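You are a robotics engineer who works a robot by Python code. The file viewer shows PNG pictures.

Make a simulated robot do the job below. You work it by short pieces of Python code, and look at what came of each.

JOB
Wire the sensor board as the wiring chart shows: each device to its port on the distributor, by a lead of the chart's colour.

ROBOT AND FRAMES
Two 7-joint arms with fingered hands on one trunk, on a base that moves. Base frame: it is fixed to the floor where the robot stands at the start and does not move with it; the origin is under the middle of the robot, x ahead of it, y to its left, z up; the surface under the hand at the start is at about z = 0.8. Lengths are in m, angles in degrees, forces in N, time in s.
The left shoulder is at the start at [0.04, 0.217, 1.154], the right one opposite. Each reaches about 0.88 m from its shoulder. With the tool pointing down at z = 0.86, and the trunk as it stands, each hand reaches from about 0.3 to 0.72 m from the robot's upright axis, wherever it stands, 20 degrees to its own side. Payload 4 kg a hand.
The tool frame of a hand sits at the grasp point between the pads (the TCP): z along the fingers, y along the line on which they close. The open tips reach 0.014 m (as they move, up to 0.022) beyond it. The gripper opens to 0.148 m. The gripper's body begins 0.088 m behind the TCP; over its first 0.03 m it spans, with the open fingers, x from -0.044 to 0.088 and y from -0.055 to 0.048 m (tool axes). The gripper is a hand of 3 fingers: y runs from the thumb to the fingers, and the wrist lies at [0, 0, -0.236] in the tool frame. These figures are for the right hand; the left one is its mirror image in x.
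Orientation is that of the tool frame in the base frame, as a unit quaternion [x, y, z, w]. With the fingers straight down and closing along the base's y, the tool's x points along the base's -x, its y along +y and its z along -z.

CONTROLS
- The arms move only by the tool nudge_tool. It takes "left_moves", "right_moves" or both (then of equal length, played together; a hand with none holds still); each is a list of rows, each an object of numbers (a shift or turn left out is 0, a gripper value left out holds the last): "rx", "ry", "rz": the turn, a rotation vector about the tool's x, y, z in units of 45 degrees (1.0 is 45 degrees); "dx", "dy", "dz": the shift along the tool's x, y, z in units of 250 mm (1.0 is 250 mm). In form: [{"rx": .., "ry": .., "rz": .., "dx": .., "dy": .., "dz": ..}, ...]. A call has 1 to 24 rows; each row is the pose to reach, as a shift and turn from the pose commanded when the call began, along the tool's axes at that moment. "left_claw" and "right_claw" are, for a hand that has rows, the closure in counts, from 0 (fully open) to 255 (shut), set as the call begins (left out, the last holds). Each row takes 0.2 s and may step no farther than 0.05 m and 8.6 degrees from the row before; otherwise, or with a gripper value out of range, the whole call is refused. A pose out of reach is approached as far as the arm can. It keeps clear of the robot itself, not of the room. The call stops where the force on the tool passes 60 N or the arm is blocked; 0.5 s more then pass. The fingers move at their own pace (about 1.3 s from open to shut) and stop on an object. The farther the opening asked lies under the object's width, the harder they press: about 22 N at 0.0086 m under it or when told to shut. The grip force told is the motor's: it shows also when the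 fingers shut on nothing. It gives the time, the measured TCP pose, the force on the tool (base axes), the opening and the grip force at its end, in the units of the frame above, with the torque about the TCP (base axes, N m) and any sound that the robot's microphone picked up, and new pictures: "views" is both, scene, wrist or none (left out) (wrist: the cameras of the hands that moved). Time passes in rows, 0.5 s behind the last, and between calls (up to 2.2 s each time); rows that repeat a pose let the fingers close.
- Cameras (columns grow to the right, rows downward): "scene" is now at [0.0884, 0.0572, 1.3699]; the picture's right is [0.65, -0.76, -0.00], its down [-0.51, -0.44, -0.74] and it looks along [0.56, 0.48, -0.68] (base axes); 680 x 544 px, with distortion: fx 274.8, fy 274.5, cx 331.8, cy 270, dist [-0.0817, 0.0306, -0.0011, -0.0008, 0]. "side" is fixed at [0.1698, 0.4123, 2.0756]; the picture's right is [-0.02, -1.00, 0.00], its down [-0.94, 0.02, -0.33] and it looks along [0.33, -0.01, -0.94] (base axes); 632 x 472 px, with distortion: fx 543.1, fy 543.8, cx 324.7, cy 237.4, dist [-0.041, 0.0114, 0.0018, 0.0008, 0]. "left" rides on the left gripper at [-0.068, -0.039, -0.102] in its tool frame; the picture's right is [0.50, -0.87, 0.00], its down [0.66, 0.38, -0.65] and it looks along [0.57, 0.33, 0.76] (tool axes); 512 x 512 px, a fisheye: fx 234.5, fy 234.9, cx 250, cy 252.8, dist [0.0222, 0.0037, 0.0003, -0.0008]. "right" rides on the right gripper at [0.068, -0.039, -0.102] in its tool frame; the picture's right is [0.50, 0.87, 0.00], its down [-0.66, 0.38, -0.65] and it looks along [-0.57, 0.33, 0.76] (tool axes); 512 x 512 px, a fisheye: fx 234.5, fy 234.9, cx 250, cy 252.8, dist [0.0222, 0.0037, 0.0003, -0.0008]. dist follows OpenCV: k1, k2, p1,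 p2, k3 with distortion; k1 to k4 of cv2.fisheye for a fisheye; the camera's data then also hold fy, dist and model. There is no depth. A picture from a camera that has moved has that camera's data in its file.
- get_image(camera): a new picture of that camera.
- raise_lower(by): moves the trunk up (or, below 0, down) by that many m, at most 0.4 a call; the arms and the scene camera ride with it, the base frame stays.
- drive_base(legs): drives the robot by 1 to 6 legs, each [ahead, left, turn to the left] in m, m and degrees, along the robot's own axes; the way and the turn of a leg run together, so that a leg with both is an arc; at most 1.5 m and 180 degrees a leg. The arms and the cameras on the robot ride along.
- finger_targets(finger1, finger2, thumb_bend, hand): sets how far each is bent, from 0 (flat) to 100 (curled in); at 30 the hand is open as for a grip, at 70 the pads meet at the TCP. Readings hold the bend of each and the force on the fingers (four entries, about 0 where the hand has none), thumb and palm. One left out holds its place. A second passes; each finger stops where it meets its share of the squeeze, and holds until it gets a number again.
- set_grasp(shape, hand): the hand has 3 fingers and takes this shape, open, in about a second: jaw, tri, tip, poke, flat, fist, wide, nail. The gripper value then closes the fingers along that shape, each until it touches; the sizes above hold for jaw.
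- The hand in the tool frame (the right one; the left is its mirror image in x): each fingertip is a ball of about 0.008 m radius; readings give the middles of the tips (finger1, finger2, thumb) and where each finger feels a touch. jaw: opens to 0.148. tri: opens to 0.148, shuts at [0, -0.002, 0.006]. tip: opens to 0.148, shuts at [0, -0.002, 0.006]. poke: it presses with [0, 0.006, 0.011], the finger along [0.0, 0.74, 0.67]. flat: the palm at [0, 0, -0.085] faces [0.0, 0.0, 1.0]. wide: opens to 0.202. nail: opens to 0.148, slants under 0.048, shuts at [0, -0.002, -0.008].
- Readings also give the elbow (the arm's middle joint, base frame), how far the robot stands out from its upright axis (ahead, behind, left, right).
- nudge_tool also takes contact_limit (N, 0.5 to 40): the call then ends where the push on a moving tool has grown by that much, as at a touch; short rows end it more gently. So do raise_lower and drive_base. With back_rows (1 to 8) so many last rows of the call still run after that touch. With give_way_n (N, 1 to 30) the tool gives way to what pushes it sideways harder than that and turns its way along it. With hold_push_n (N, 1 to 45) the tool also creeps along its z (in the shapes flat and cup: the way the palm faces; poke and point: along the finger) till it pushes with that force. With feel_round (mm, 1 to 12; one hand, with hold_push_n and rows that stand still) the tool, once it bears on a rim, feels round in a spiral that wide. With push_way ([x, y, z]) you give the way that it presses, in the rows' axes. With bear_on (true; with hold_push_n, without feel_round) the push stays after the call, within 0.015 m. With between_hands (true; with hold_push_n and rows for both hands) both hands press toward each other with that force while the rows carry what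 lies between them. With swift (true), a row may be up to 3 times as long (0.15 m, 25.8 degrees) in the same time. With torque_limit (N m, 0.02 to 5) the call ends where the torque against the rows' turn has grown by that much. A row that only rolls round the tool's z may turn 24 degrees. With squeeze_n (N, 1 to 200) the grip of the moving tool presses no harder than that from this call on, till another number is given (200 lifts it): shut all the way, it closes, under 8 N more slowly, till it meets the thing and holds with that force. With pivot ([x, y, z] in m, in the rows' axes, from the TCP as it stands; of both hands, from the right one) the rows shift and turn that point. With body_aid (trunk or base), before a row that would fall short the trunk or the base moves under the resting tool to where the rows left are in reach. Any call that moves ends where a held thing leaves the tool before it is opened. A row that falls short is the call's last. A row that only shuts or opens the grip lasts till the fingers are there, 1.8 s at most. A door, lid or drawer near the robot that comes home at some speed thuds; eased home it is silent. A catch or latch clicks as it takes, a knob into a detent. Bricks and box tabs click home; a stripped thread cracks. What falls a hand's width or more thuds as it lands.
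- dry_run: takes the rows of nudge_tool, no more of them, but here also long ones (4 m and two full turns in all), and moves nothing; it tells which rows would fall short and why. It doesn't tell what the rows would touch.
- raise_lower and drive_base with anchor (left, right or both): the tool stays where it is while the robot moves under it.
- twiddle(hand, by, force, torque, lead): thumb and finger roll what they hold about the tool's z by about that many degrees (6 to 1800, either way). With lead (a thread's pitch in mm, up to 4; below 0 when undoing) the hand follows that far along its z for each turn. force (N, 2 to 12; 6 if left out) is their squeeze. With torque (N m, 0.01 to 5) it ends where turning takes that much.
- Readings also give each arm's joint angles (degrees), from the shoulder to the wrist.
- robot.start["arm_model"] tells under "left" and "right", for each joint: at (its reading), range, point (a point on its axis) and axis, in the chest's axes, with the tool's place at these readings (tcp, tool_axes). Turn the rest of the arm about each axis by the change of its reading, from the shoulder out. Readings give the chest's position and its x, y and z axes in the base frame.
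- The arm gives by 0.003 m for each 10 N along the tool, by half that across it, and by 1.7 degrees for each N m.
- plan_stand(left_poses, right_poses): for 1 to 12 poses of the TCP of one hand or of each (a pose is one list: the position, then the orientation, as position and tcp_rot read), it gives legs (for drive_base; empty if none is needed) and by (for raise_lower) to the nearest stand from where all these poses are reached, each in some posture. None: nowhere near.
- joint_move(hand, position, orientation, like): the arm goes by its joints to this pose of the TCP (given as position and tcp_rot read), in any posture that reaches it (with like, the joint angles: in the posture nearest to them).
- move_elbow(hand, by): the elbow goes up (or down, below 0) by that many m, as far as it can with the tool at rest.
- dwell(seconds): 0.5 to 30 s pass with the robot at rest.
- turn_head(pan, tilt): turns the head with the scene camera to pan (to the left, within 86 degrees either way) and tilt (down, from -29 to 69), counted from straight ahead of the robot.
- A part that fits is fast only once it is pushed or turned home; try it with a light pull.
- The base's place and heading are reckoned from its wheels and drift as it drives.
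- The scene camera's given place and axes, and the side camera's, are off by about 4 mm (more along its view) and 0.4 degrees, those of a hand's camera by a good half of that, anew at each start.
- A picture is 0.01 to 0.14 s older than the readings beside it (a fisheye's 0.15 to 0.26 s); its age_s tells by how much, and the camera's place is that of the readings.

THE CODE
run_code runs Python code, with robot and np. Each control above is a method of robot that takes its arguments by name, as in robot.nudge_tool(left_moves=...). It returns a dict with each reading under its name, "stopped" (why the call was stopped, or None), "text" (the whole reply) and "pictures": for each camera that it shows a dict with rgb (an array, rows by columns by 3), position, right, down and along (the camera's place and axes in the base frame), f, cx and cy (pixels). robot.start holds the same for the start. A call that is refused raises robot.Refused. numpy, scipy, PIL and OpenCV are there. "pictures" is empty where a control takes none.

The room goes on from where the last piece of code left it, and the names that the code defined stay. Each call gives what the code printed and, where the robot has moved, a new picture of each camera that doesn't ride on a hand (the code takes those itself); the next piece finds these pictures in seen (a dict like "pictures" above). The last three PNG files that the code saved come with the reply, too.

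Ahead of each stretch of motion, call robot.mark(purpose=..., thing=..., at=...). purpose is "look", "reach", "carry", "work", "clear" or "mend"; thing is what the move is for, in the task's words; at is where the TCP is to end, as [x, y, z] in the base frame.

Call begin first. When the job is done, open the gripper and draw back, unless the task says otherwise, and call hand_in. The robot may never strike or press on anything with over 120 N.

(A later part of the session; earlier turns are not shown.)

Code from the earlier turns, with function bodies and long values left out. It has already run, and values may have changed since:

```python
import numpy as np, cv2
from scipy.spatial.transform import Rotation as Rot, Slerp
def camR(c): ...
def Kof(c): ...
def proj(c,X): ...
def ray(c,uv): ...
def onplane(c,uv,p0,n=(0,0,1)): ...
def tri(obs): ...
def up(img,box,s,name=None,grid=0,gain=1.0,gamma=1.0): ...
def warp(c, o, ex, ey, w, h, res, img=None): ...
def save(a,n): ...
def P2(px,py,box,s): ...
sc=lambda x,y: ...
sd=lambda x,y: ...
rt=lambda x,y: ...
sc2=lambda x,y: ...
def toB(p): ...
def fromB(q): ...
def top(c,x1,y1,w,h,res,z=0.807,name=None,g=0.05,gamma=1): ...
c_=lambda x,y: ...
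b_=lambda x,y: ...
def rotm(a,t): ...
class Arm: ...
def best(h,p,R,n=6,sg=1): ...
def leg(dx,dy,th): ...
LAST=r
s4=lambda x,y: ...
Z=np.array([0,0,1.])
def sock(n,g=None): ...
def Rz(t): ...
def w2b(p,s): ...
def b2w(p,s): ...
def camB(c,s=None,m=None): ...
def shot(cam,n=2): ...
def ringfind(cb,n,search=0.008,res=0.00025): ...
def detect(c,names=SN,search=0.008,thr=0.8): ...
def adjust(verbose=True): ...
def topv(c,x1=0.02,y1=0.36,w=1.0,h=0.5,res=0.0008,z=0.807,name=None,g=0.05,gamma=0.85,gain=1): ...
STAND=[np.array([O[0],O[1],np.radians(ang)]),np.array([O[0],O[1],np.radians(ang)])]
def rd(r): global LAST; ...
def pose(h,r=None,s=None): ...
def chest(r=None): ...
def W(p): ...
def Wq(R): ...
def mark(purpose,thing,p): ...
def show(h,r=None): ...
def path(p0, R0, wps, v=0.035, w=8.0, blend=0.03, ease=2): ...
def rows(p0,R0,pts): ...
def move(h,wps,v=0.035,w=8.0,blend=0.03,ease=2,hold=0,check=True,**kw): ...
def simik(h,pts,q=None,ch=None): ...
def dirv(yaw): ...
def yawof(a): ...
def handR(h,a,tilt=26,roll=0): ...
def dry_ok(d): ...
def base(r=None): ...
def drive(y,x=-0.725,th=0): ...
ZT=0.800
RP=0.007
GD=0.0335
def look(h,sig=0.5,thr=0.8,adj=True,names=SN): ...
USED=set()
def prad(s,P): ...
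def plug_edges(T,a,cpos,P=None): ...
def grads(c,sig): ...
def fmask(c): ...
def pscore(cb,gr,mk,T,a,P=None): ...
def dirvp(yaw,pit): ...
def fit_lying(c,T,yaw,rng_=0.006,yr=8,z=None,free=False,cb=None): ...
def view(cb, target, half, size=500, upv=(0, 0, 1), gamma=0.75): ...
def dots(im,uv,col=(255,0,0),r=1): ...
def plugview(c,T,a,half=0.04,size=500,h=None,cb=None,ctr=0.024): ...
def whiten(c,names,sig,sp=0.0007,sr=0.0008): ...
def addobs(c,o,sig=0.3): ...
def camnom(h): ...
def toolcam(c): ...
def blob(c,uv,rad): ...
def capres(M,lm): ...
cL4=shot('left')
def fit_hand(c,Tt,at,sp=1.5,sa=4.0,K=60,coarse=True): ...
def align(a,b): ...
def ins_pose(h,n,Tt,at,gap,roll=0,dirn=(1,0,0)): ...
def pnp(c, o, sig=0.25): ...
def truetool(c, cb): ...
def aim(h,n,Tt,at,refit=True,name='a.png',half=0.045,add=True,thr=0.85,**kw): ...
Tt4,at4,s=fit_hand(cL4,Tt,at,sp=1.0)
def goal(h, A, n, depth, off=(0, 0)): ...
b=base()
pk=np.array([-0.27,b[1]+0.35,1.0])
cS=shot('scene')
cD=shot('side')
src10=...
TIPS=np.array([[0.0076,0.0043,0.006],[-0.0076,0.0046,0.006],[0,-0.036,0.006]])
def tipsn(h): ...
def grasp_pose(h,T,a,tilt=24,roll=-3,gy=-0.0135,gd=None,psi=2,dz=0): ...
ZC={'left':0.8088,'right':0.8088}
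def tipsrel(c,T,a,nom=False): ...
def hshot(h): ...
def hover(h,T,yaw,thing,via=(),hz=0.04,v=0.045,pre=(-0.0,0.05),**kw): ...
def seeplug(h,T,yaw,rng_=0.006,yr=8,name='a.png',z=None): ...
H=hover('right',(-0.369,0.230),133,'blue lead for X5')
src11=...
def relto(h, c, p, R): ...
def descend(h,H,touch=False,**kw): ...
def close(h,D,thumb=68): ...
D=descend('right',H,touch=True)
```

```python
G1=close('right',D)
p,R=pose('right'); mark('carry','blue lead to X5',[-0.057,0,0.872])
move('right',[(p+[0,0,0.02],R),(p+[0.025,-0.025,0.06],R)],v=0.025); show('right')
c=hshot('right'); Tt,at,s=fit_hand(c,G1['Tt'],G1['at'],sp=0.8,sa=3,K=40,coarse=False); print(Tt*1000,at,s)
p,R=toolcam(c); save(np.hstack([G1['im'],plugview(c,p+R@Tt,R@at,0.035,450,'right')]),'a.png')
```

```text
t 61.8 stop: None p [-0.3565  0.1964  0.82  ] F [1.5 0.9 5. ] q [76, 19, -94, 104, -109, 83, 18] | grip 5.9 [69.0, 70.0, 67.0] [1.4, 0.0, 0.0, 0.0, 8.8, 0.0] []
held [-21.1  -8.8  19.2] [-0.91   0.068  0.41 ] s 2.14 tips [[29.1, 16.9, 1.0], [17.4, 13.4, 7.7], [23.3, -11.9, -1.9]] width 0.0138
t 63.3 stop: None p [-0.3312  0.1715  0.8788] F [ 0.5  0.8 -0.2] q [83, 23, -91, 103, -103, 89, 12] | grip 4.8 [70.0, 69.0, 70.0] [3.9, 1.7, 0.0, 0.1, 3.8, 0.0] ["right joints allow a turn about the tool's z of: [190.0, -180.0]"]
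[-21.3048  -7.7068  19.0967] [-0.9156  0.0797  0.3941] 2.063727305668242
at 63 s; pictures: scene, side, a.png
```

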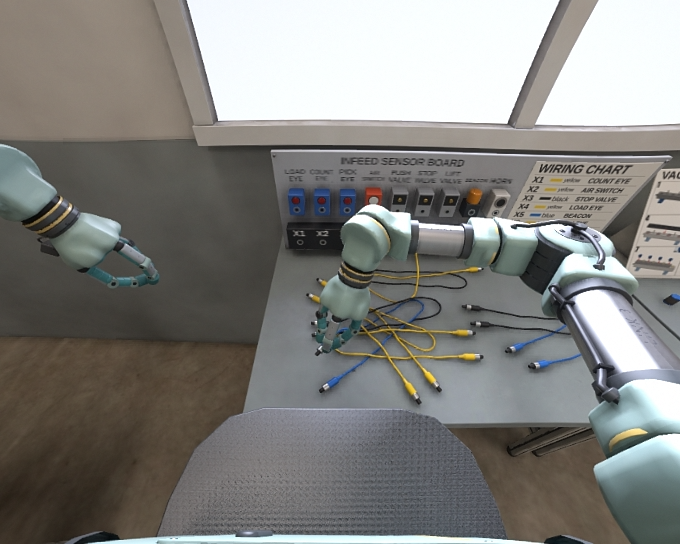

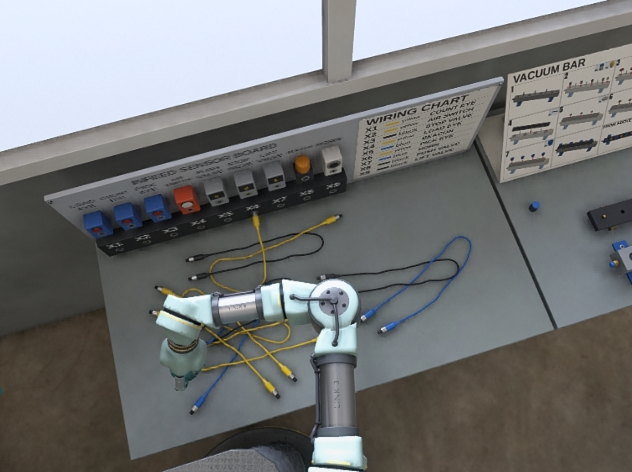

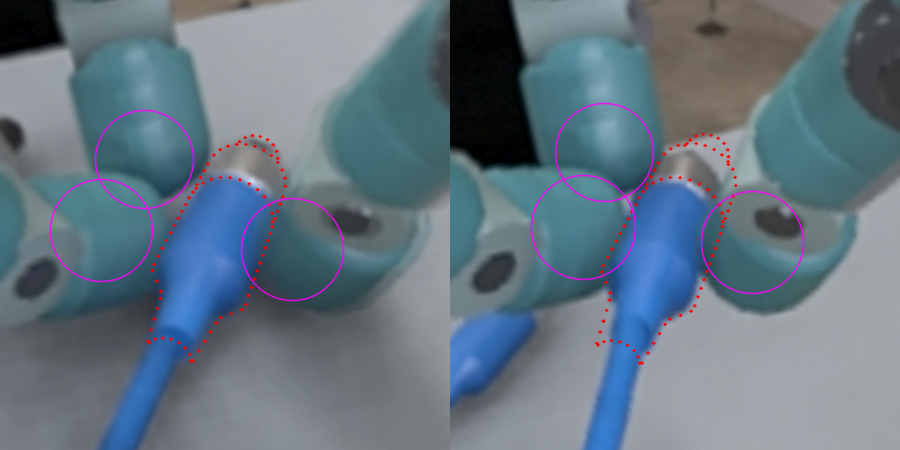

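```python
print(G1['c']['r']['text']); print([l for l in LAST['text'].split('\n') if l.startswith('right_')])
c=hshot('right'); p,R=toolcam(c)
save(np.hstack([plugview(c,p+R@Tt,R@at,0.045,700,'right'),cv2.flip(plugview(cL4,toolcam(cL4)[0]+toolcam(cL4)[1]@Tt4,toolcam(cL4)[1]@at4,0.045,700,'left'),1)]),'a.png')
```

```text
clock: 61.8
left_position: [0.2428, 1.0726, 1.0004]
left_tcp_rot: [0.898, -0.404, 0.16, 0.074]
left_force: [0.0, 0.9, -0.5]
left_mean force: [-0.1, -0.09, 0.18]
left_torque: [-0.04, 0.03, 0.01]
left_width: 0.0164
left_grasp_force: 0.1
left_shape: fingers
left_bend: [74.0, 69.0, 55.0]
left_finger forces: [0.0, 0.0, 0.1, 0.0, 0.1, 0.0]
left_fingertips: [[-0.0036, -0.0055, 0.0023], [0.0069, 0.0047, 0.0066], [0.0001, -0.0362, 0.0059]]
left_joint angles: [93.6, 73.4, -81.2, 107.7, -106.5, 100.8, 29.6]
left_elbow: [-0.0802, 1.1891, 1.1676]
right_position: [0.2538, 0.7397, 0.82]
right_tcp_rot: [0.934, -0.289, -0.206, -0.042]
right_force: [1.9, 2.4, 7.8]
right_mean force: [1.19, 1.22, 5.02]
right_torque: [0.21, -0.12, -0.04]
right_width: 0.0138
right_grasp_force: 5.9
right_shape: fingers
right_bend: [69.0, 70.0, 67.0]
right_finger forces: [1.4, 0.0, 0.0, 0.0, 8.8, 0.0]
right_fingertips: [[0.0062, 0.0061, 0.0065], [-0.0074, 0.0037, 0.0052], [-0.0001, -0.0223, 0.0113]]
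right_touch: [[0.0058, -0.001, 0.0079], -, [0.004, -0.0243, 0.0176]]
right_joint angles: [76.4, 19.4, -93.7, 103.9, -109.2, 82.8, 18.1]
right_elbow: [0.363, 0.4118, 1.0682]
trunk travel left (down, up): [-0.325, 0.181]
robot x, y, heading: [-0.0938, 0.6059, 16.2]
stands out: [0.516, 0.276, 0.629, 0.364]
chest position: [-0.0873, 0.6064, 1.1533]
chest axes: [[0.9605, 0.2782, -0.0038], [-0.2783, 0.9605, -0.0018], [0.0032, 0.0028, 1.0]]
head pan, tilt: [0.1, 45.1]
['right_position: [0.2848, 0.7225, 0.8788]', 'right_tcp_rot: [0.933, -0.291, -0.207, -0.037]', 'right_force: [0.3, 0.9, -0.2]', 'right_torque: [0.0, 0.01, 0.0]', 'right_width: 0.0118', 'right_grasp_force: 4.8', 'right_shape: fingers', 'right_bend: [70.0, 69.0, 70.0]', 'right_finger forces: [3.9, 1.7, 0.0, 0.1, 3.8, 0.0]', 'right_fingertips: [[0.007, 0.0035, 0.0065], [-0.0072, 0.0053, 0.0063], [-0.0006, -0.0209, 0.0125]]', 'right_touch: [[0.0053, -0.001, 0.0078], [-0.0054, 0.0027, 0.011], [0.0018, -0.0154, 0.0139]]', 'right_joint angles: [82.9, 22.6, -91.1, 103.3, -102.9, 88.7, 12.3]', 'right_elbow: [0.3708, 0.3962, 1.1127]']
at 63 s; pictures: a.png
```

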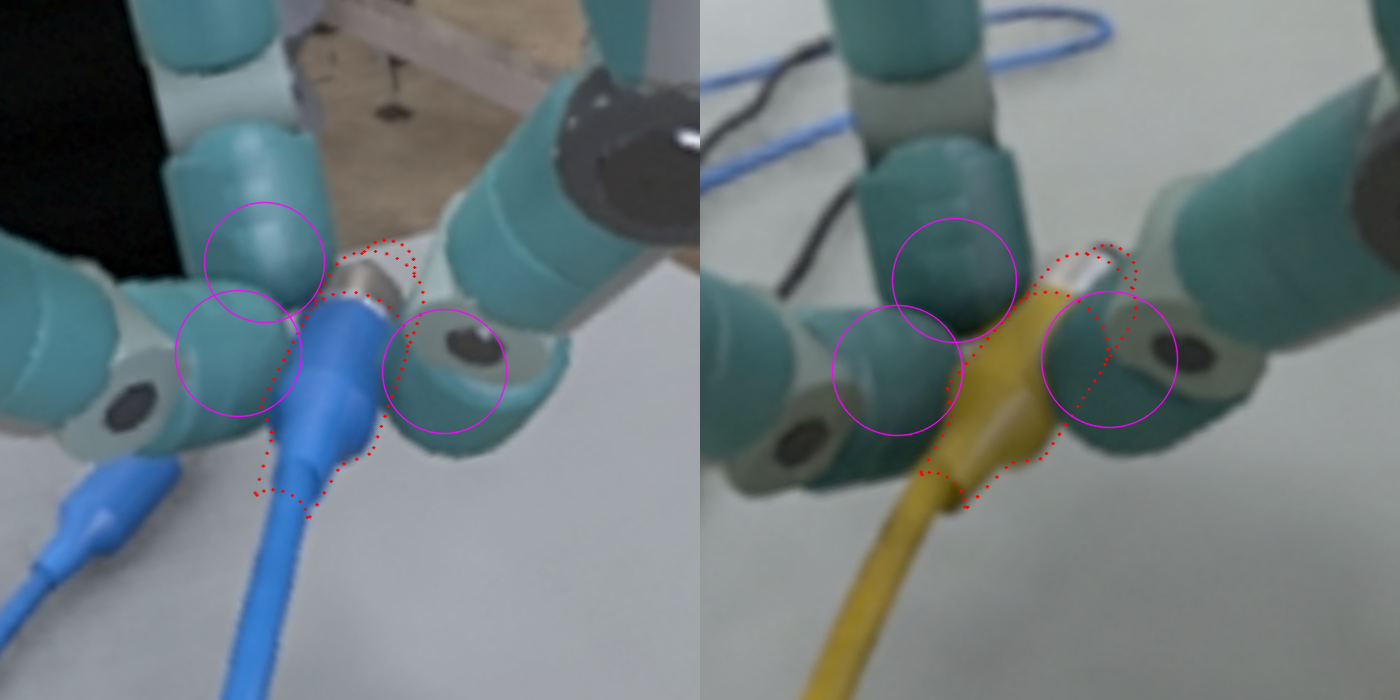

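```python
mark('mend','grip on the blue plug',pose('right')[0])
r=rd(robot.finger_targets(thumb_bend=72,hand='right')); show('right'); print(r['right_fingertips'],r.get('right_touch'),r['right_width'])
c=shot('right',1); c['r']=LAST; p,R=toolcam(c)
save(plugview(c,p+R@Tt,R@at,0.045,600,'right'),'a.png')
```

```text
t 64.3 stop: None p [-0.3311  0.1715  0.8788] F [-0.3  0.5 -0.3] q [83, 23, -91, 103, -103, 89, 12] | grip 0.1 [68.0, 69.0, 71.0] [0.0, 0.1, 0.1, 0.0, 0.1, 0.0] []
[[0.0097, 0.0057, 0.0069], [-0.008, 0.0059, 0.0073], [-0.0004, -0.0047, 0.0038]] None 0.0
at 64 s; pictures: scene, side, a.png
```

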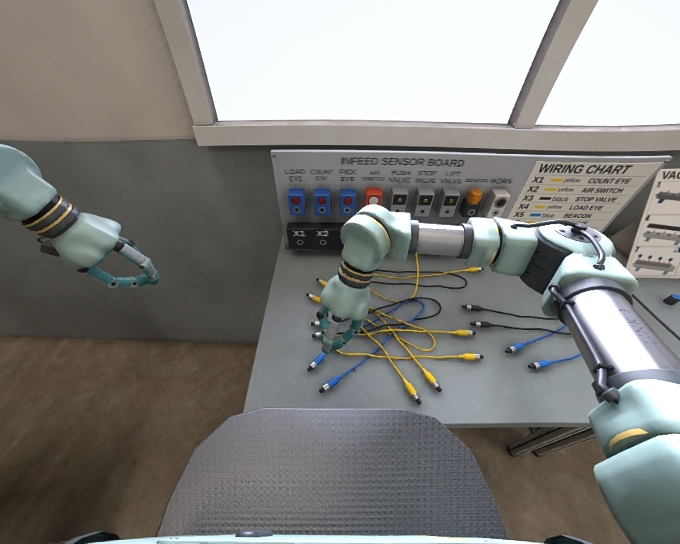

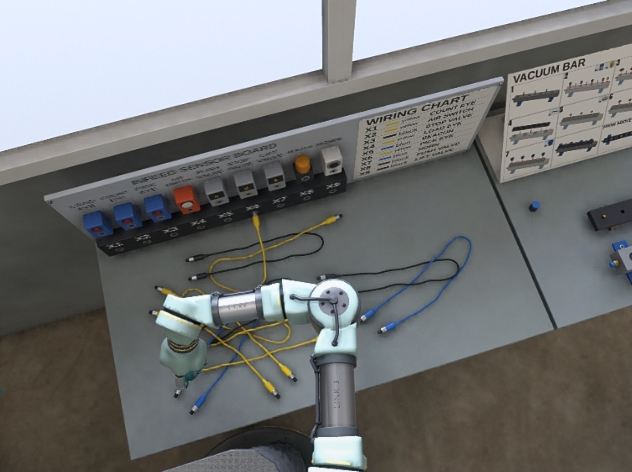

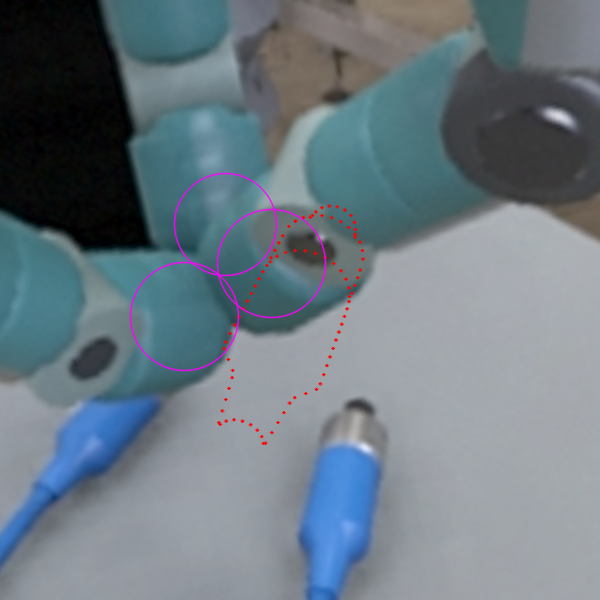

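```python
src10=src10.replace("tilt=24,roll=-3,gy","tilt=24,roll=0,gy"); open('lib10.py','w').write(src10); exec(src10); GD=0.034
mark('mend','blue lead for X5',[-0.355,0.195,0.818])
rd(robot.finger_targets(finger1=70,finger2=70,thumb_bend=55,hand='right')); print(LAST['right_fingertips'],LAST['right_bend'])
cS=shot('side'); T,a,s=fit_lying(cS,(-0.37,0.228),135,0.008,16); print(T,yawof(a),s)
H=seeplug('right',T,yawof(a),0.008,16)
```

```text
[[0.0078, 0.004, 0.0058], [-0.0069, 0.0029, 0.0058], [-0.0002, -0.0358, 0.006]] [70.0, 70.0, 55.0]
[-0.372   0.2204  0.807 ] 152.57313390854148 1.9250617331787854
plug [-0.3624  0.217   0.807 ] yaw 138.3 s 2.71 []
at 66 s; pictures: scene, side, a.png
```

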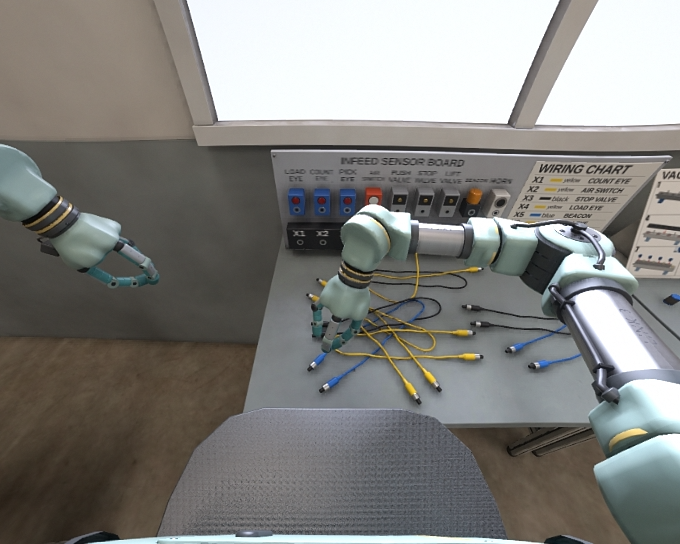

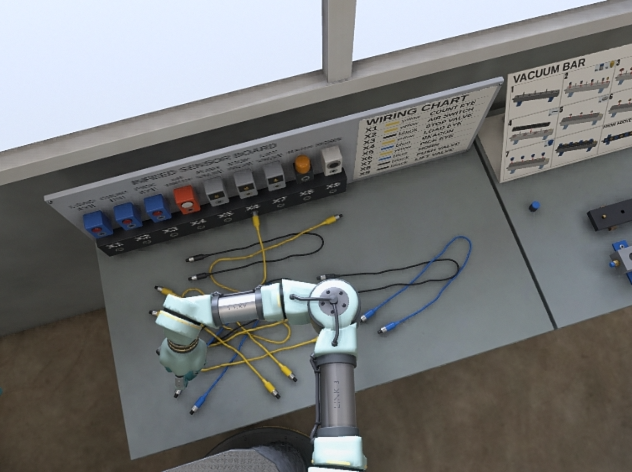

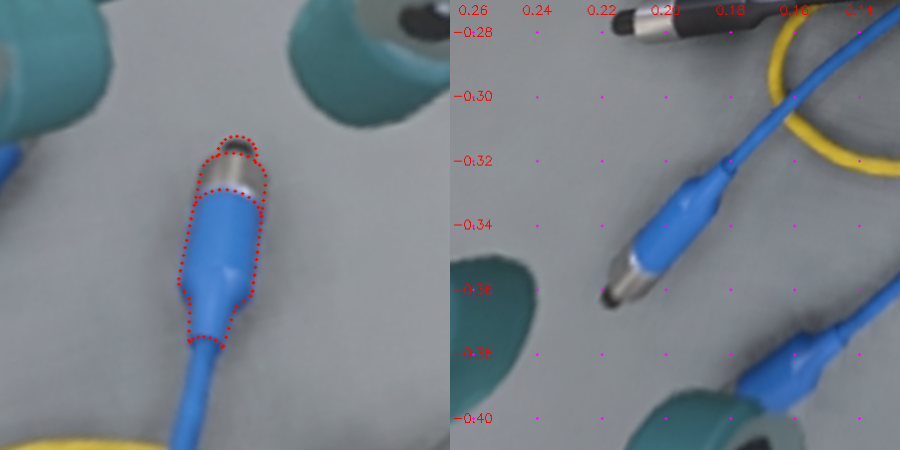

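```python
def settle(h):
    # pictures lag the readings: take them until two agree
    c=shot(h,1)
    for i in range(4):
        c2=shot(h,1); d=np.abs(cv2.GaussianBlur(c2['rgb']-c['rgb'],(0,0),1.5)).max()
        if d<22: c2['rgb']=0.5*(c['rgb']+c2['rgb']); break
        c=c2
    c2['r']=LAST; return c2
hshot=settle
def okplace(D):
    t=tipsrel(D['c'],D['T'],D['a'],True)
    return 38<t[0][0]<42.5 and t[0][1]*t[2][1]<0 and min(abs(t[0][1]),abs(t[2][1]))>14.5 and D['c']['r'][D['c']['name']+'_force'][2]<6
D=descend('right',H); save(D['im'],'a.png')
if okplace(D):
    G1=close('right',D); print(LAST['right_fingertips'],LAST.get('right_touch')); save(np.hstack([D['im'],G1['im']]),'a.png')
```

```text
t 67.0 stop: None p [-0.3447  0.1835  0.8171] F [ 0.1  0.3 -0.5] q [77, 21, -95, 103, -108, 83, 9] | grip 0.5 [70.0, 70.0, 55.0] [0.9, 0.0, 0.0, 0.1, 0.0, 0.0] ["right joints allow a turn about the tool's z of: [200.0, -180.0]"]
rear tip z 0.8093 / 0.8085 plug [-0.3608  0.2166  0.8072] yaw 138.2 s 2.53 tips s,l,u [[37.0, 18.6, 2.0], [23.1, 18.4, 8.2], [31.4, -21.9, 5.1]]
at 67 s; pictures: scene, side, a.png
```

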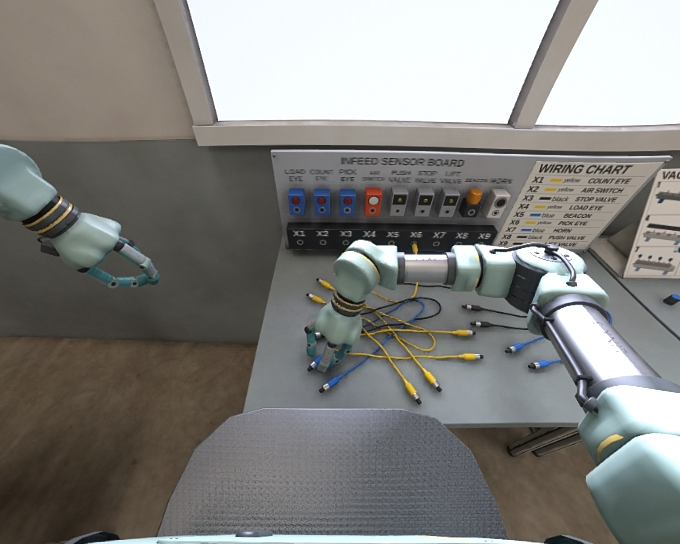

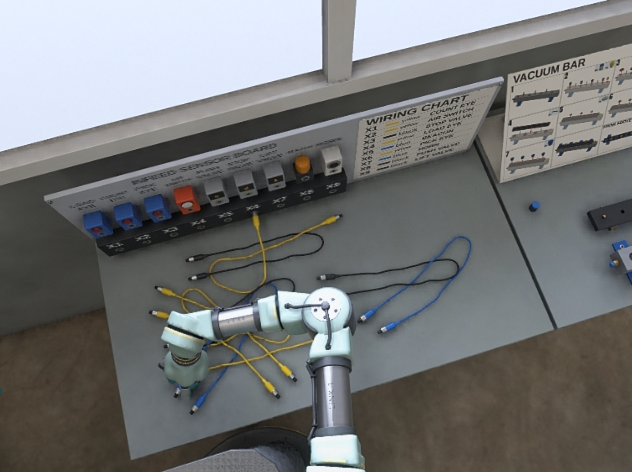

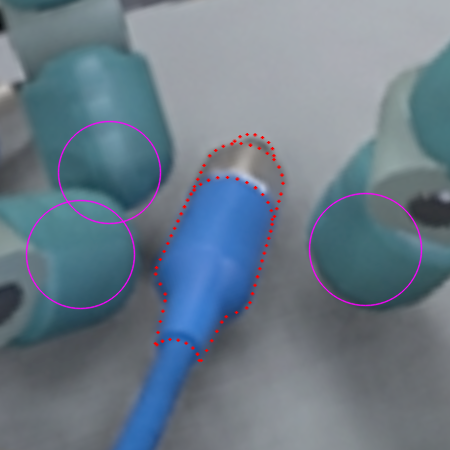

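```python
c=hshot('right'); p,R_=toolcam(c); zr=(p+R_@tipsn('right')[0])[2]; print(zr,p,toolcam(D['c'])[0],np.abs(cv2.GaussianBlur(c['rgb']-D['c']['rgb'],(0,0),1.5)).max())
for z in [0.806,0.807,0.808]:
    T,a,s=fit_lying(c,D['T'],yawof(D['a']),0.002,2,z=z); print(z,T,round(s,3),tipsrel(c,T,a,True))
print(grasp_pose('right',H['T'],H['a'])[0], toolcam(H['c'])[0], pose('right',H['c']['r'])[0])
```

```text
0.8092848986165582 [-0.3459  0.1843  0.8178] [-0.3459  0.1843  0.8178] 6.459753
0.806 [-0.3631  0.218   0.806 ] 2.509 [[39.5, 18.2, 3.3], [25.7, 18.0, 9.4], [34.1, -22.3, 6.3]]
0.807 [-0.3611  0.2168  0.807 ] 2.506 [[37.4, 18.5, 2.3], [23.5, 18.3, 8.4], [31.8, -22.0, 5.3]]
0.808 [-0.3596  0.2161  0.808 ] 2.501 [[35.9, 18.8, 1.3], [22.0, 18.7, 7.4], [30.1, -21.7, 4.3]]
[-0.3446  0.1829  0.8174] [-0.3322  0.1713  0.8781] [-0.3311  0.1716  0.8788]
at 67 s; pictures: none, as the robot has not moved
```

```python
GD=0.035
def remeasure(h,D):
    c=hshot(h); p,R_=toolcam(c); zr=(p+R_@tipsn(h)[0])[2]; z2=(pose(h)[0]+R_@tipsn(h)[0])[2]
    f1=LAST[h+'_finger forces'][0]
    z=zr-0.0013 if f1>0.35 else min(zr-0.0013,zr-(0.5*(zr+z2)-ZT-RP))
    T,a,s=fit_lying(c,D['T'],yawof(D['a']),0.004,4,z=z)
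    print('rear tip z %.4f / %.4f f %.1f'%(zr,z2,f1),'plug',T,'yaw %.1f s %.2f'%(yawof(a),s),'tips s,l,u',tipsrel(c,T,a,True))
    return dict(c=c,T=T,a=a,im=plugview(c,T,a,0.035,450,h))
def shift(h,D,ds=None,dz=0):
    t=tipsrel(D['c'],D['T'],D['a'],True); ds=(40.8-t[0][0])/1000 if ds is None else ds
    sg=1 if h=='right' else -1; l=np.cross(Z,D['a']); dl=(sg*18.5-t[0][1])/1000; dl=dl if abs(dl)>0.002 else 0
    p0,R0=pose(h); d=-ds*D['a']+dl*l
    rd(robot.nudge_tool(**{h+'_moves':rows(p0,R0,[(p0+0.7*d+[0,0,0.0015],R0),(p0+d+[0,0,dz],R0)])})); show(h)
    return remeasure(h,D)
def okplace(D):
    t=tipsrel(D['c'],D['T'],D['a'],True)
    return 38.7<t[0][0]<43.5 and t[0][1]*t[2][1]<0 and min(abs(t[0][1]),abs(t[2][1]))>14.5 and t[0][2]<2.8 and D['c']['r'][D['c']['name']+'_force'][2]<6
D=remeasure('right',D); D=shift('right',D); save(D['im'],'a.png')
if okplace(D):
    G1=close('right',D); print(LAST['right_fingertips'],LAST.get('right_touch')); save(np.hstack([D['im'],G1['im']]),'a.png')
```

```text
rear tip z 0.8093 / 0.8085 f 0.9 plug [-0.3597  0.2161  0.808 ] yaw 137.8 s 2.53 tips s,l,u [[35.9, 18.8, 1.3], [22.0, 18.7, 7.5], [30.2, -21.7, 4.4]]
t 67.9 stop: None p [-0.3416  0.1794  0.8164] F [-0.9 -0.1  1.3] q [77, 21, -95, 102, -108, 83, 8] | grip 0.3 [70.0, 69.0, 55.0] [1.8, 0.0, 0.0, 0.0, 0.0, 0.0] ["right joints allow a turn about the tool's z of: [200.0, -180.0]"]
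rear tip z 0.8081 / 0.8078 f 1.8 plug [-0.3649  0.2197  0.8068] yaw 138.2 s 2.51 tips s,l,u [[46.8, 18.8, 1.3], [32.9, 18.7, 7.5], [41.3, -21.7, 4.4]]
at 68 s; pictures: scene, side, a.png
```

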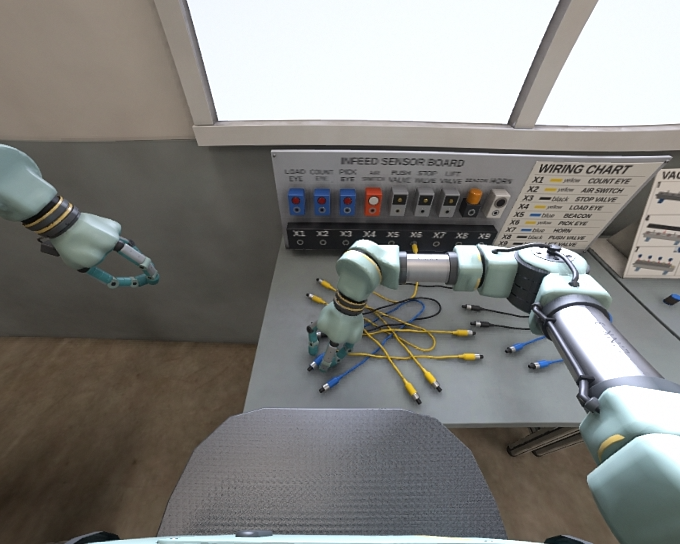

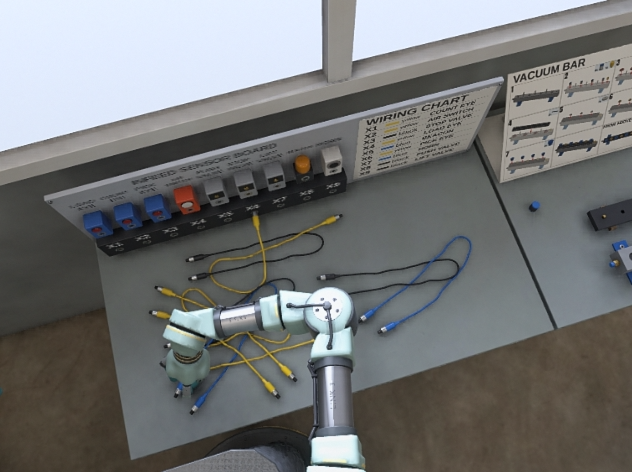

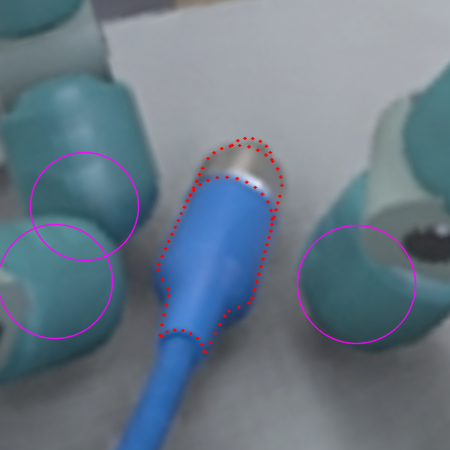

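```python
Dold=D
rd(robot.dwell(seconds=0.5)); show('right'); print(LAST['right_fingertips'])
D=remeasure('right',D); print(toolcam(D['c'])[0],toolcam(Dold['c'])[0]); save(np.hstack([Dold['im'],D['im']]),'a.png')
```

```text
t 68.4 stop: None p [-0.3438  0.1789  0.8169] F [-0.4  0.3  2.3] q [77, 21, -95, 102, -108, 83, 8] | grip 2.3 [70.0, 69.0, 55.0] [4.1, 0.0, 0.0, 0.0, 0.0, 0.0] []
[[0.0068, 0.0045, 0.0062], [-0.0074, 0.0044, 0.0055], [-0.0002, -0.0358, 0.006]]
rear tip z 0.8091 / 0.8083 f 4.1 plug [-0.3649  0.2203  0.8078] yaw 138.2 s 2.52 tips s,l,u [[47.3, 18.8, 1.3], [33.4, 18.6, 7.5], [41.8, -21.8, 4.4]]
[-0.3424  0.181   0.8177] [-0.3428  0.1807  0.8166]
at 68 s; pictures: scene, side, a.png
```

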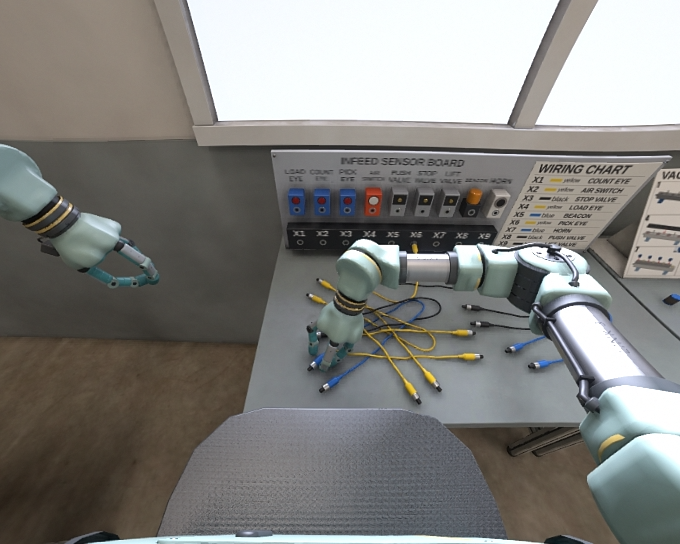

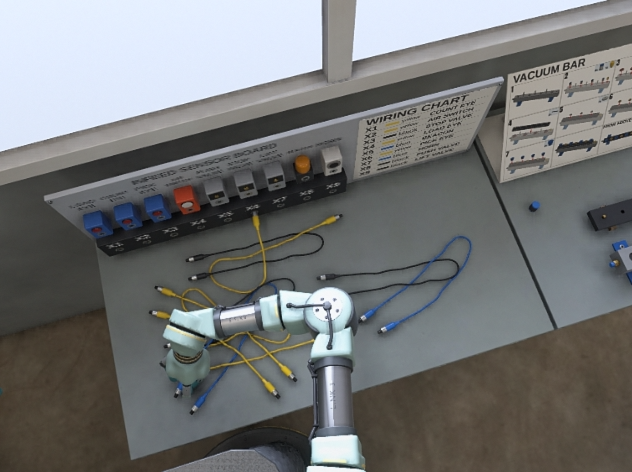

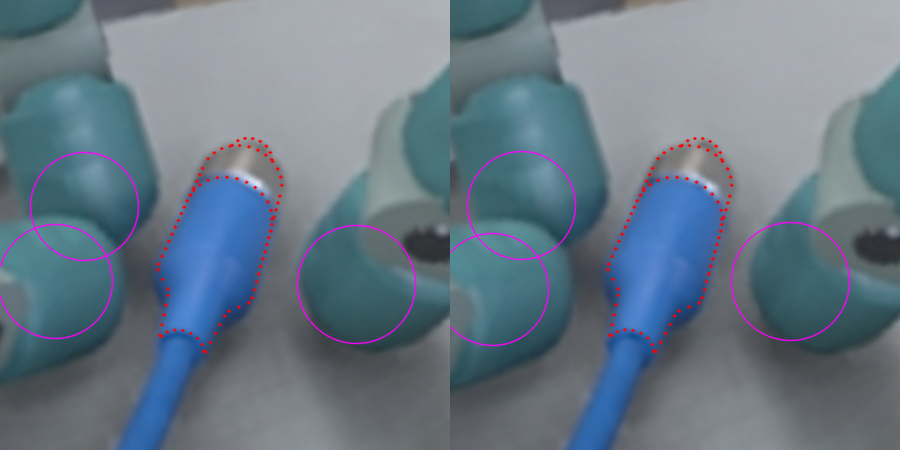

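```python
GD=0.0342
def remeasure(h,H):
    c=hshot(h); pc,Rc=toolcam(c); pr=pose(h)[0]; dz=0.5*(pc[2]-pr[2])
    T,a,s=fit_lying(c,H['T'],yawof(H['a']),0.004,4,z=ZT+RP+dz)
    e=(T-H['T'])@a; Tm=T-a*e*0.6
    print('plug',T,'yaw %.1f s %.2f, axial vs hover %.1f'%(yawof(a),s,e*1000),'tips s,l,u',tipsrel(c,Tm,a,True))
    return dict(c=c,T=Tm,a=a,im=plugview(c,T,a,0.035,450,h))
def close(h,D,thumb=68):
    p0,R0=toolcam(D['c']); rd(robot.finger_targets(thumb_bend=thumb,hand=h)); show(h); print(LAST[h+'_fingertips'],LAST[h+'_width']); c=hshot(h); p,R=toolcam(c)
    Tt=R0.T@(D['T']-p0); at=R0.T@D['a']; C=Tt-0.033*at; C[1]=-0.0018; at[1]=0; at/=np.linalg.norm(at); Tt=C+0.033*at
    X=p+R@Tt; z=ZT+RP+0.5*(p[2]-pose(h)[0][2]); T,a,s=fit_lying(c,X,yawof(R@at),0.004,6,z=z)
    Tt=R.T@(T-p); at=R.T@a
    print('held',np.round(Tt*1000,1),np.round(at,3),'s %.2f'%s,'tips',tipsrel(c,T,a))
    return dict(c=c,T=T,a=a,Tt=Tt,at=at,im=plugview(c,T,a,0.035,450,h))
p0,R0=pose('right'); d=0.0025*H['a']
rd(robot.nudge_tool(right_moves=rows(p0,R0,[(p0+d+[0,0,0.0015],R0),(p0+d+[0,0,0.0012],R0)]))); show('right')
D=remeasure('right',H)
G1=close('right',D); save(np.hstack([D['im'],G1['im']]),'a.png')
```

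```text
t 69.5 stop: None p [-0.3434  0.1795  0.8172] F [ 0.6 -0.1  2.1] q [77, 21, -95, 103, -108, 83, 9] | grip 1.1 [69.0, 70.0, 55.0] [1.5, 0.0, 0.1, 0.0, 0.1, 0.0] ["right joints allow a turn about the tool's z of: [200.0, -180.0]"]
plug [-0.3635  0.2182  0.8075] yaw 138.1 s 2.53, axial vs hover 1.7 tips s,l,u [[43.3, 18.5, 2.2], [29.4, 18.3, 8.3], [37.7, -22.1, 5.2]]
t 70.9 stop: None p [-0.3438  0.1814  0.8177] F [0.5 0.5 2.3] q [77, 21, -95, 103, -108, 83, 9] | grip 23.2 [68.0, 68.0, 68.0] [15.2, 9.4, 0.1, 0.0, 20.8, 0.1] []
[[0.0075, 0.0094, 0.0069], [-0.008, 0.0078, 0.007], [-0.0005, -0.0154, 0.0075]] 0.0107
held [-30.2  -2.5  24.8] [-0.914  0.012  0.405] s 2.20 tips [[41.6, 12.4, 1.1], [27.4, 10.7, 7.3], [34.3, -12.4, 3.8]]
at 71 s; pictures: scene, side, a.png
```

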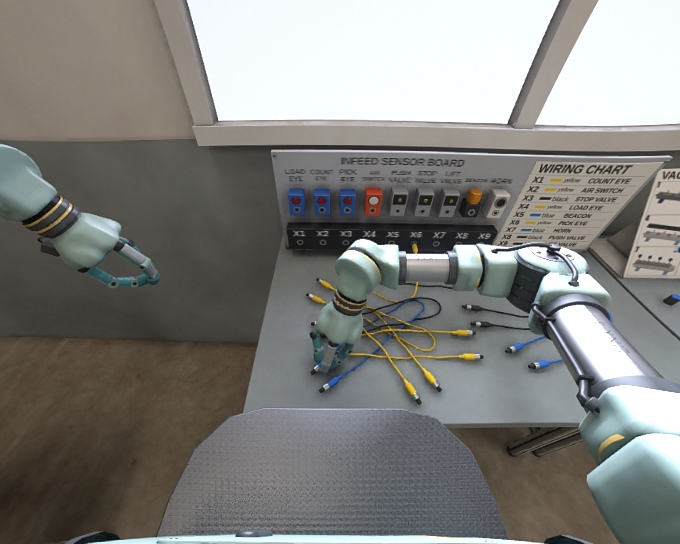

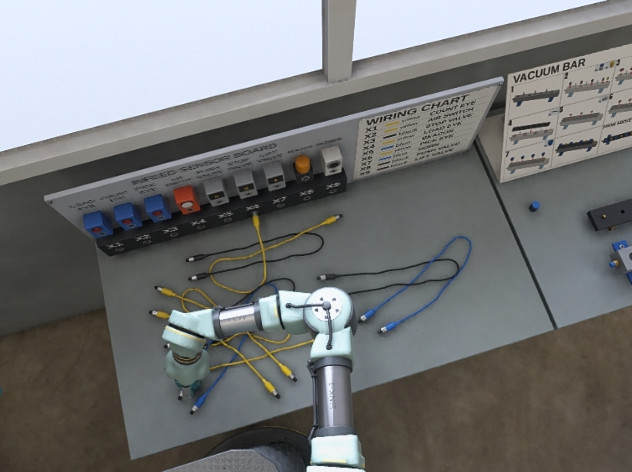

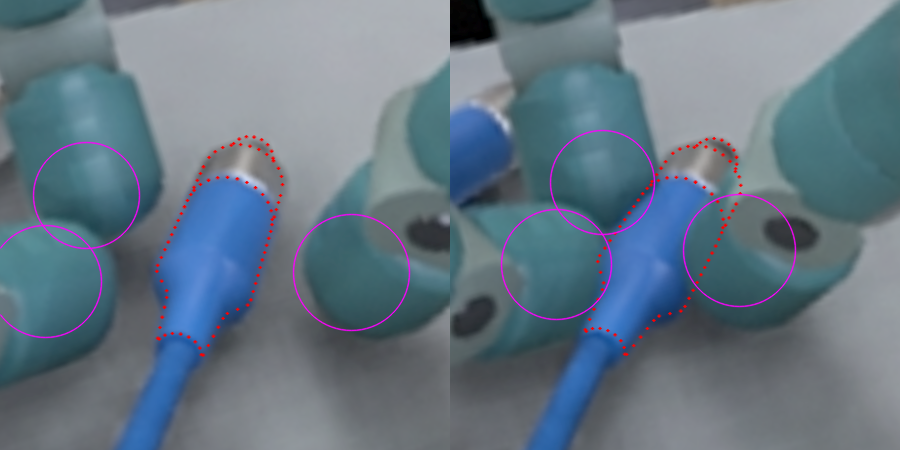

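```python
def carry(h,n,G1,thing,via=(),gap=0.016,v=0.035,roll=0,app=0.045,up_=0.010,**kw):
    p,R=pose(h); pi_,Ri=ins_pose(h,n,G1['Tt'],G1['at'],gap,roll); mark('carry',thing,pi_)
    wps=[(p+[0,0,0.03],R)]+[(np.array(a,float),handR(h,dirv(y),24)) for a,y in via]+[(pi_+[-app,0,up_],Ri),(pi_,Ri)]
    move(h,wps,v=v,ease=3,hold=1,**kw); show(h)
    if LAST['stopped']: return None
    return aim(h,n,G1['Tt'],G1['at'],sp=0.8,sa=3,K=40,coarse=False,half=0.035)
A=carry('right','X5',G1,'blue lead to X5',via=[((-0.30,0.14,0.89),110),((-0.18,0.03,0.90),30)])
cS=shot('scene'); topv(cS,-0.02,0.33,0.65,0.45,0.0007,name='b.png')
```

```text
t 75.8 stop: None p [-0.0517  0.0032  0.8709] F [-0.6  0.7 -0.2] q [77, 27, -79, 79, -149, 92, 116] | grip 20.8 [68.0, 68.0, 68.0] [12.7, 9.6, 0.0, 0.0, 19.6, 0.0] ["right joints allow a turn about the tool's z of: [70.0, -310.0]"]
socks ['X1', 'X4', 'X7'] rms 0.12 corr [-0.3 -1.5 -1.3] | plug tool [-30.8  -3.7  23.5] [-0.933 -0.026  0.359] s 1.75
  tip-socket mm [-15.9  -1.4   0.8] yaw -1.9 pitch 2.9 | true-read tcp [-1.9 -0.6 -1.2]
at 76 s; pictures: scene, side, a.png, b.png
```

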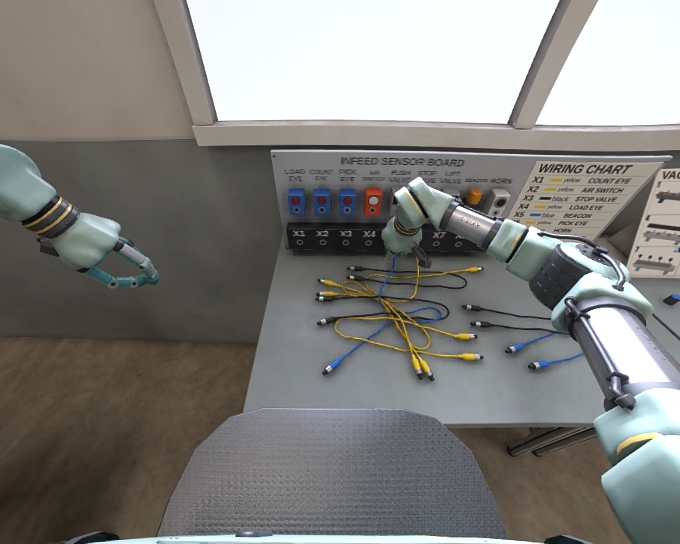

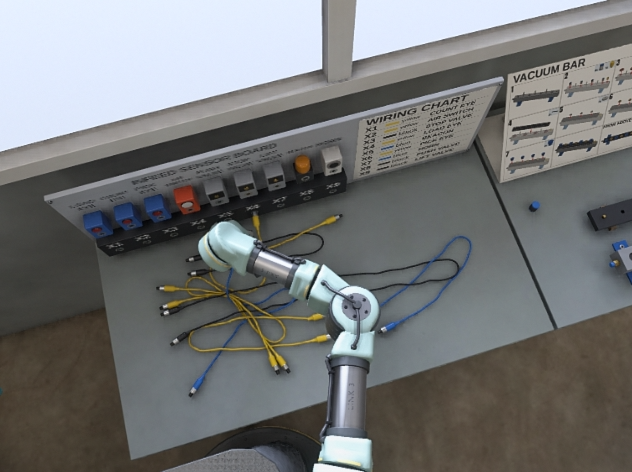

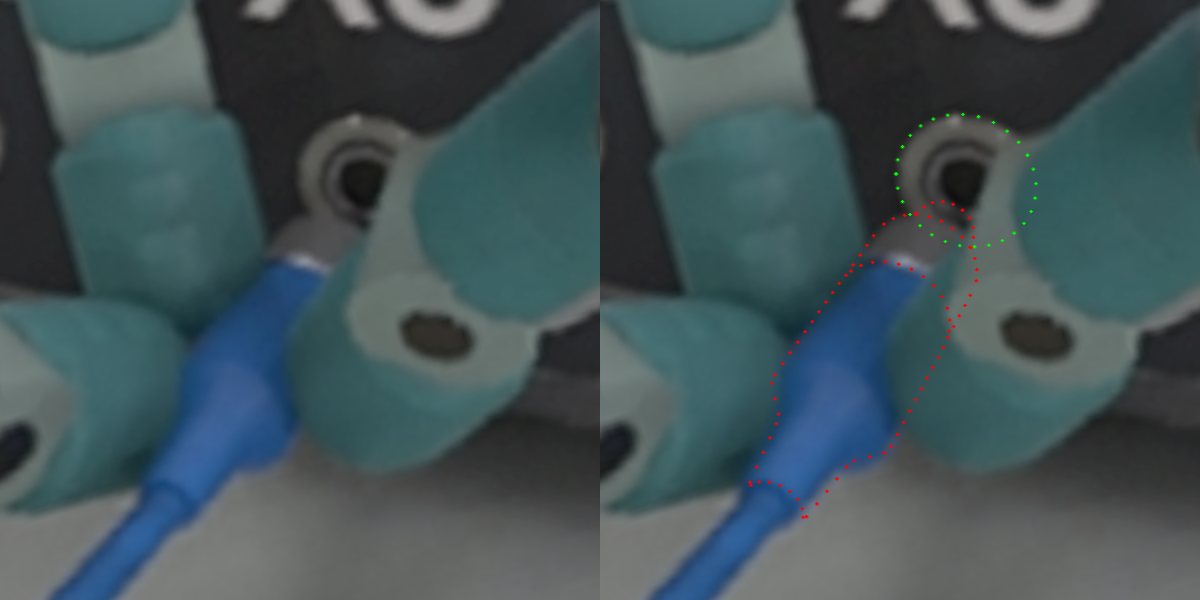

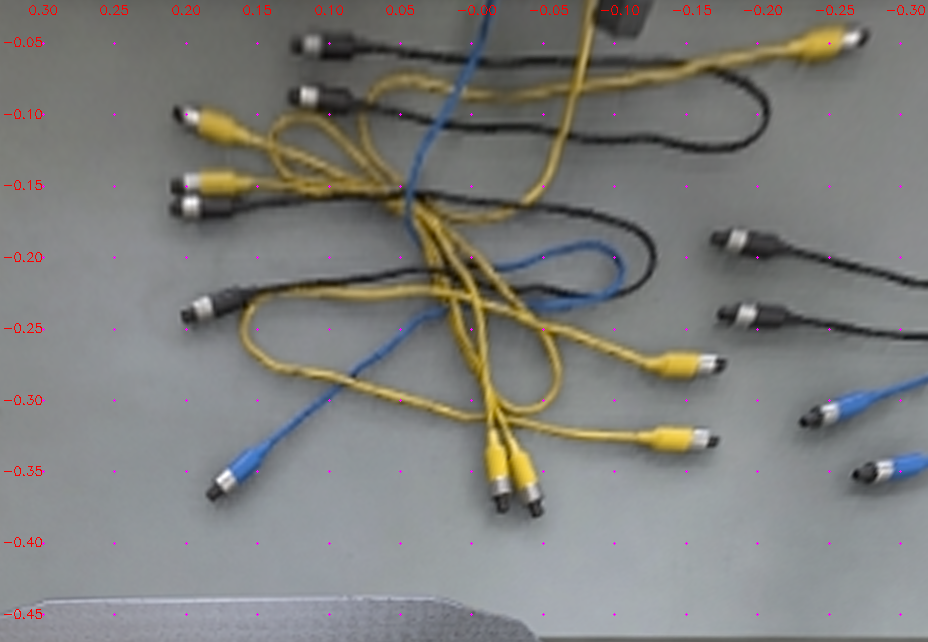

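```python
def blend(A,G1,w=0.7):
    B=dict(A); B['Tt']=w*A['Tt']+(1-w)*G1['Tt']; at=w*A['at']+(1-w)*G1['at']; B['at']=at/np.linalg.norm(at); B['T']=A['p']+A['R']@B['Tt']; B['a']=A['R']@B['at']; return B
def heard(r=None): return [l for l in (r or LAST)['text'].split('\n') if l.startswith('heard')]
def depthnow(h,n,A):
    return aim(h,n,A['Tt'],A['at'],refit=False,half=0.03)
def enter(h,n,A,thing,limit=5,end=0.012,off=(0,0)):
    mark('work',thing,goal(h,A,n,0.010)[0]); d0=(A['T']-sock(n))[0]
    p0,R0=pose(h); pts=[goal(h,A,n,d,off) for d in [d0+0.002,0.5*(d0-0.003),-0.005,-0.003]+list(np.arange(-0.0015,end+1e-4,0.0015))]
    rd(robot.nudge_tool(**{h+'_moves':rows(p0,R0,pts)},contact_limit=limit)); show(h)
    return depthnow(h,n,A)
def push(h,n,A,dist=0.012,limit=12):
    p0,R0=pose(h); pts=[(p0+np.array([d,0,0]),R0) for d in np.arange(0.0015,dist+1e-4,0.0015)]
    rd(robot.nudge_tool(**{h+'_moves':rows(p0,R0,pts)},contact_limit=limit)); show(h)
    return depthnow(h,n,A)
def show(h,r=None):
    r=r or LAST; p,R=pose(h,r); F=np.array(r.get(h+'_mean force',r[h+'_force']))@Rz(STAND[-1][2])
    print('t',r['clock'],'stop:',(r['stopped'] or '-')[:75],'p',p,'F',np.round(F,1),'q',np.round(r[h+'_joint angles']).astype(int).tolist(),'| grip',r[h+'_grasp_force'],r[h+'_bend'],r[h+'_finger forces'],heard(r))
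B=blend(A,G1)
A2=enter('right','X5',B,'blue lead into X5')
if (A2['T']-sock('X5'))[0]>0.003 and not heard():
    A3=push('right','X5',B)
```

```text
t 79.1 stop: stopped in row 12 (right hand): the force on the tool changed by as much as p [-0.033   0.0045  0.8711] F [-2.5  0.3  0. ] q [78, 24, -79, 70, -145, 91, 109] | grip 21.5 [68.0, 68.0, 68.0] [12.4, 10.4, 0.0, 0.0, 20.1, 0.1] []
socks ['X1', 'X4', 'X7'] rms 0.14 corr [ 0.2 -0.1  0.3] | plug tool [-30.6  -3.4  23.9] [-0.928 -0.015  0.373] s 0.00
  tip-socket mm [ 4.2  1.4 -0.1] yaw -0.3 pitch -0.1 | true-read tcp [-0.1 -0.1 -0.5]
t 81.3 stop: stopped in row 8 (right hand): the force on the tool changed by as much as  p [-0.0275  0.0045  0.8701] F [-6.5 -1.2  2.1] q [78, 23, -79, 67, -144, 91, 108] | grip 19.7 [67.0, 70.0, 67.0] [10.7, 8.0, 0.0, 0.0, 19.8, 0.0] []
socks ['X1', 'X4', 'X7'] rms 0.18 corr [-0.1 -1.2  0.1] | plug tool [-30.6  -3.4  23.9] [-0.928 -0.015  0.373] s 0.00
  tip-socket mm [ 8.8  0.1 -1.1] yaw -0.7 pitch -0.6 | true-read tcp [-1.  -1.1 -0.2]
at 81 s; pictures: scene, side, a.png
```

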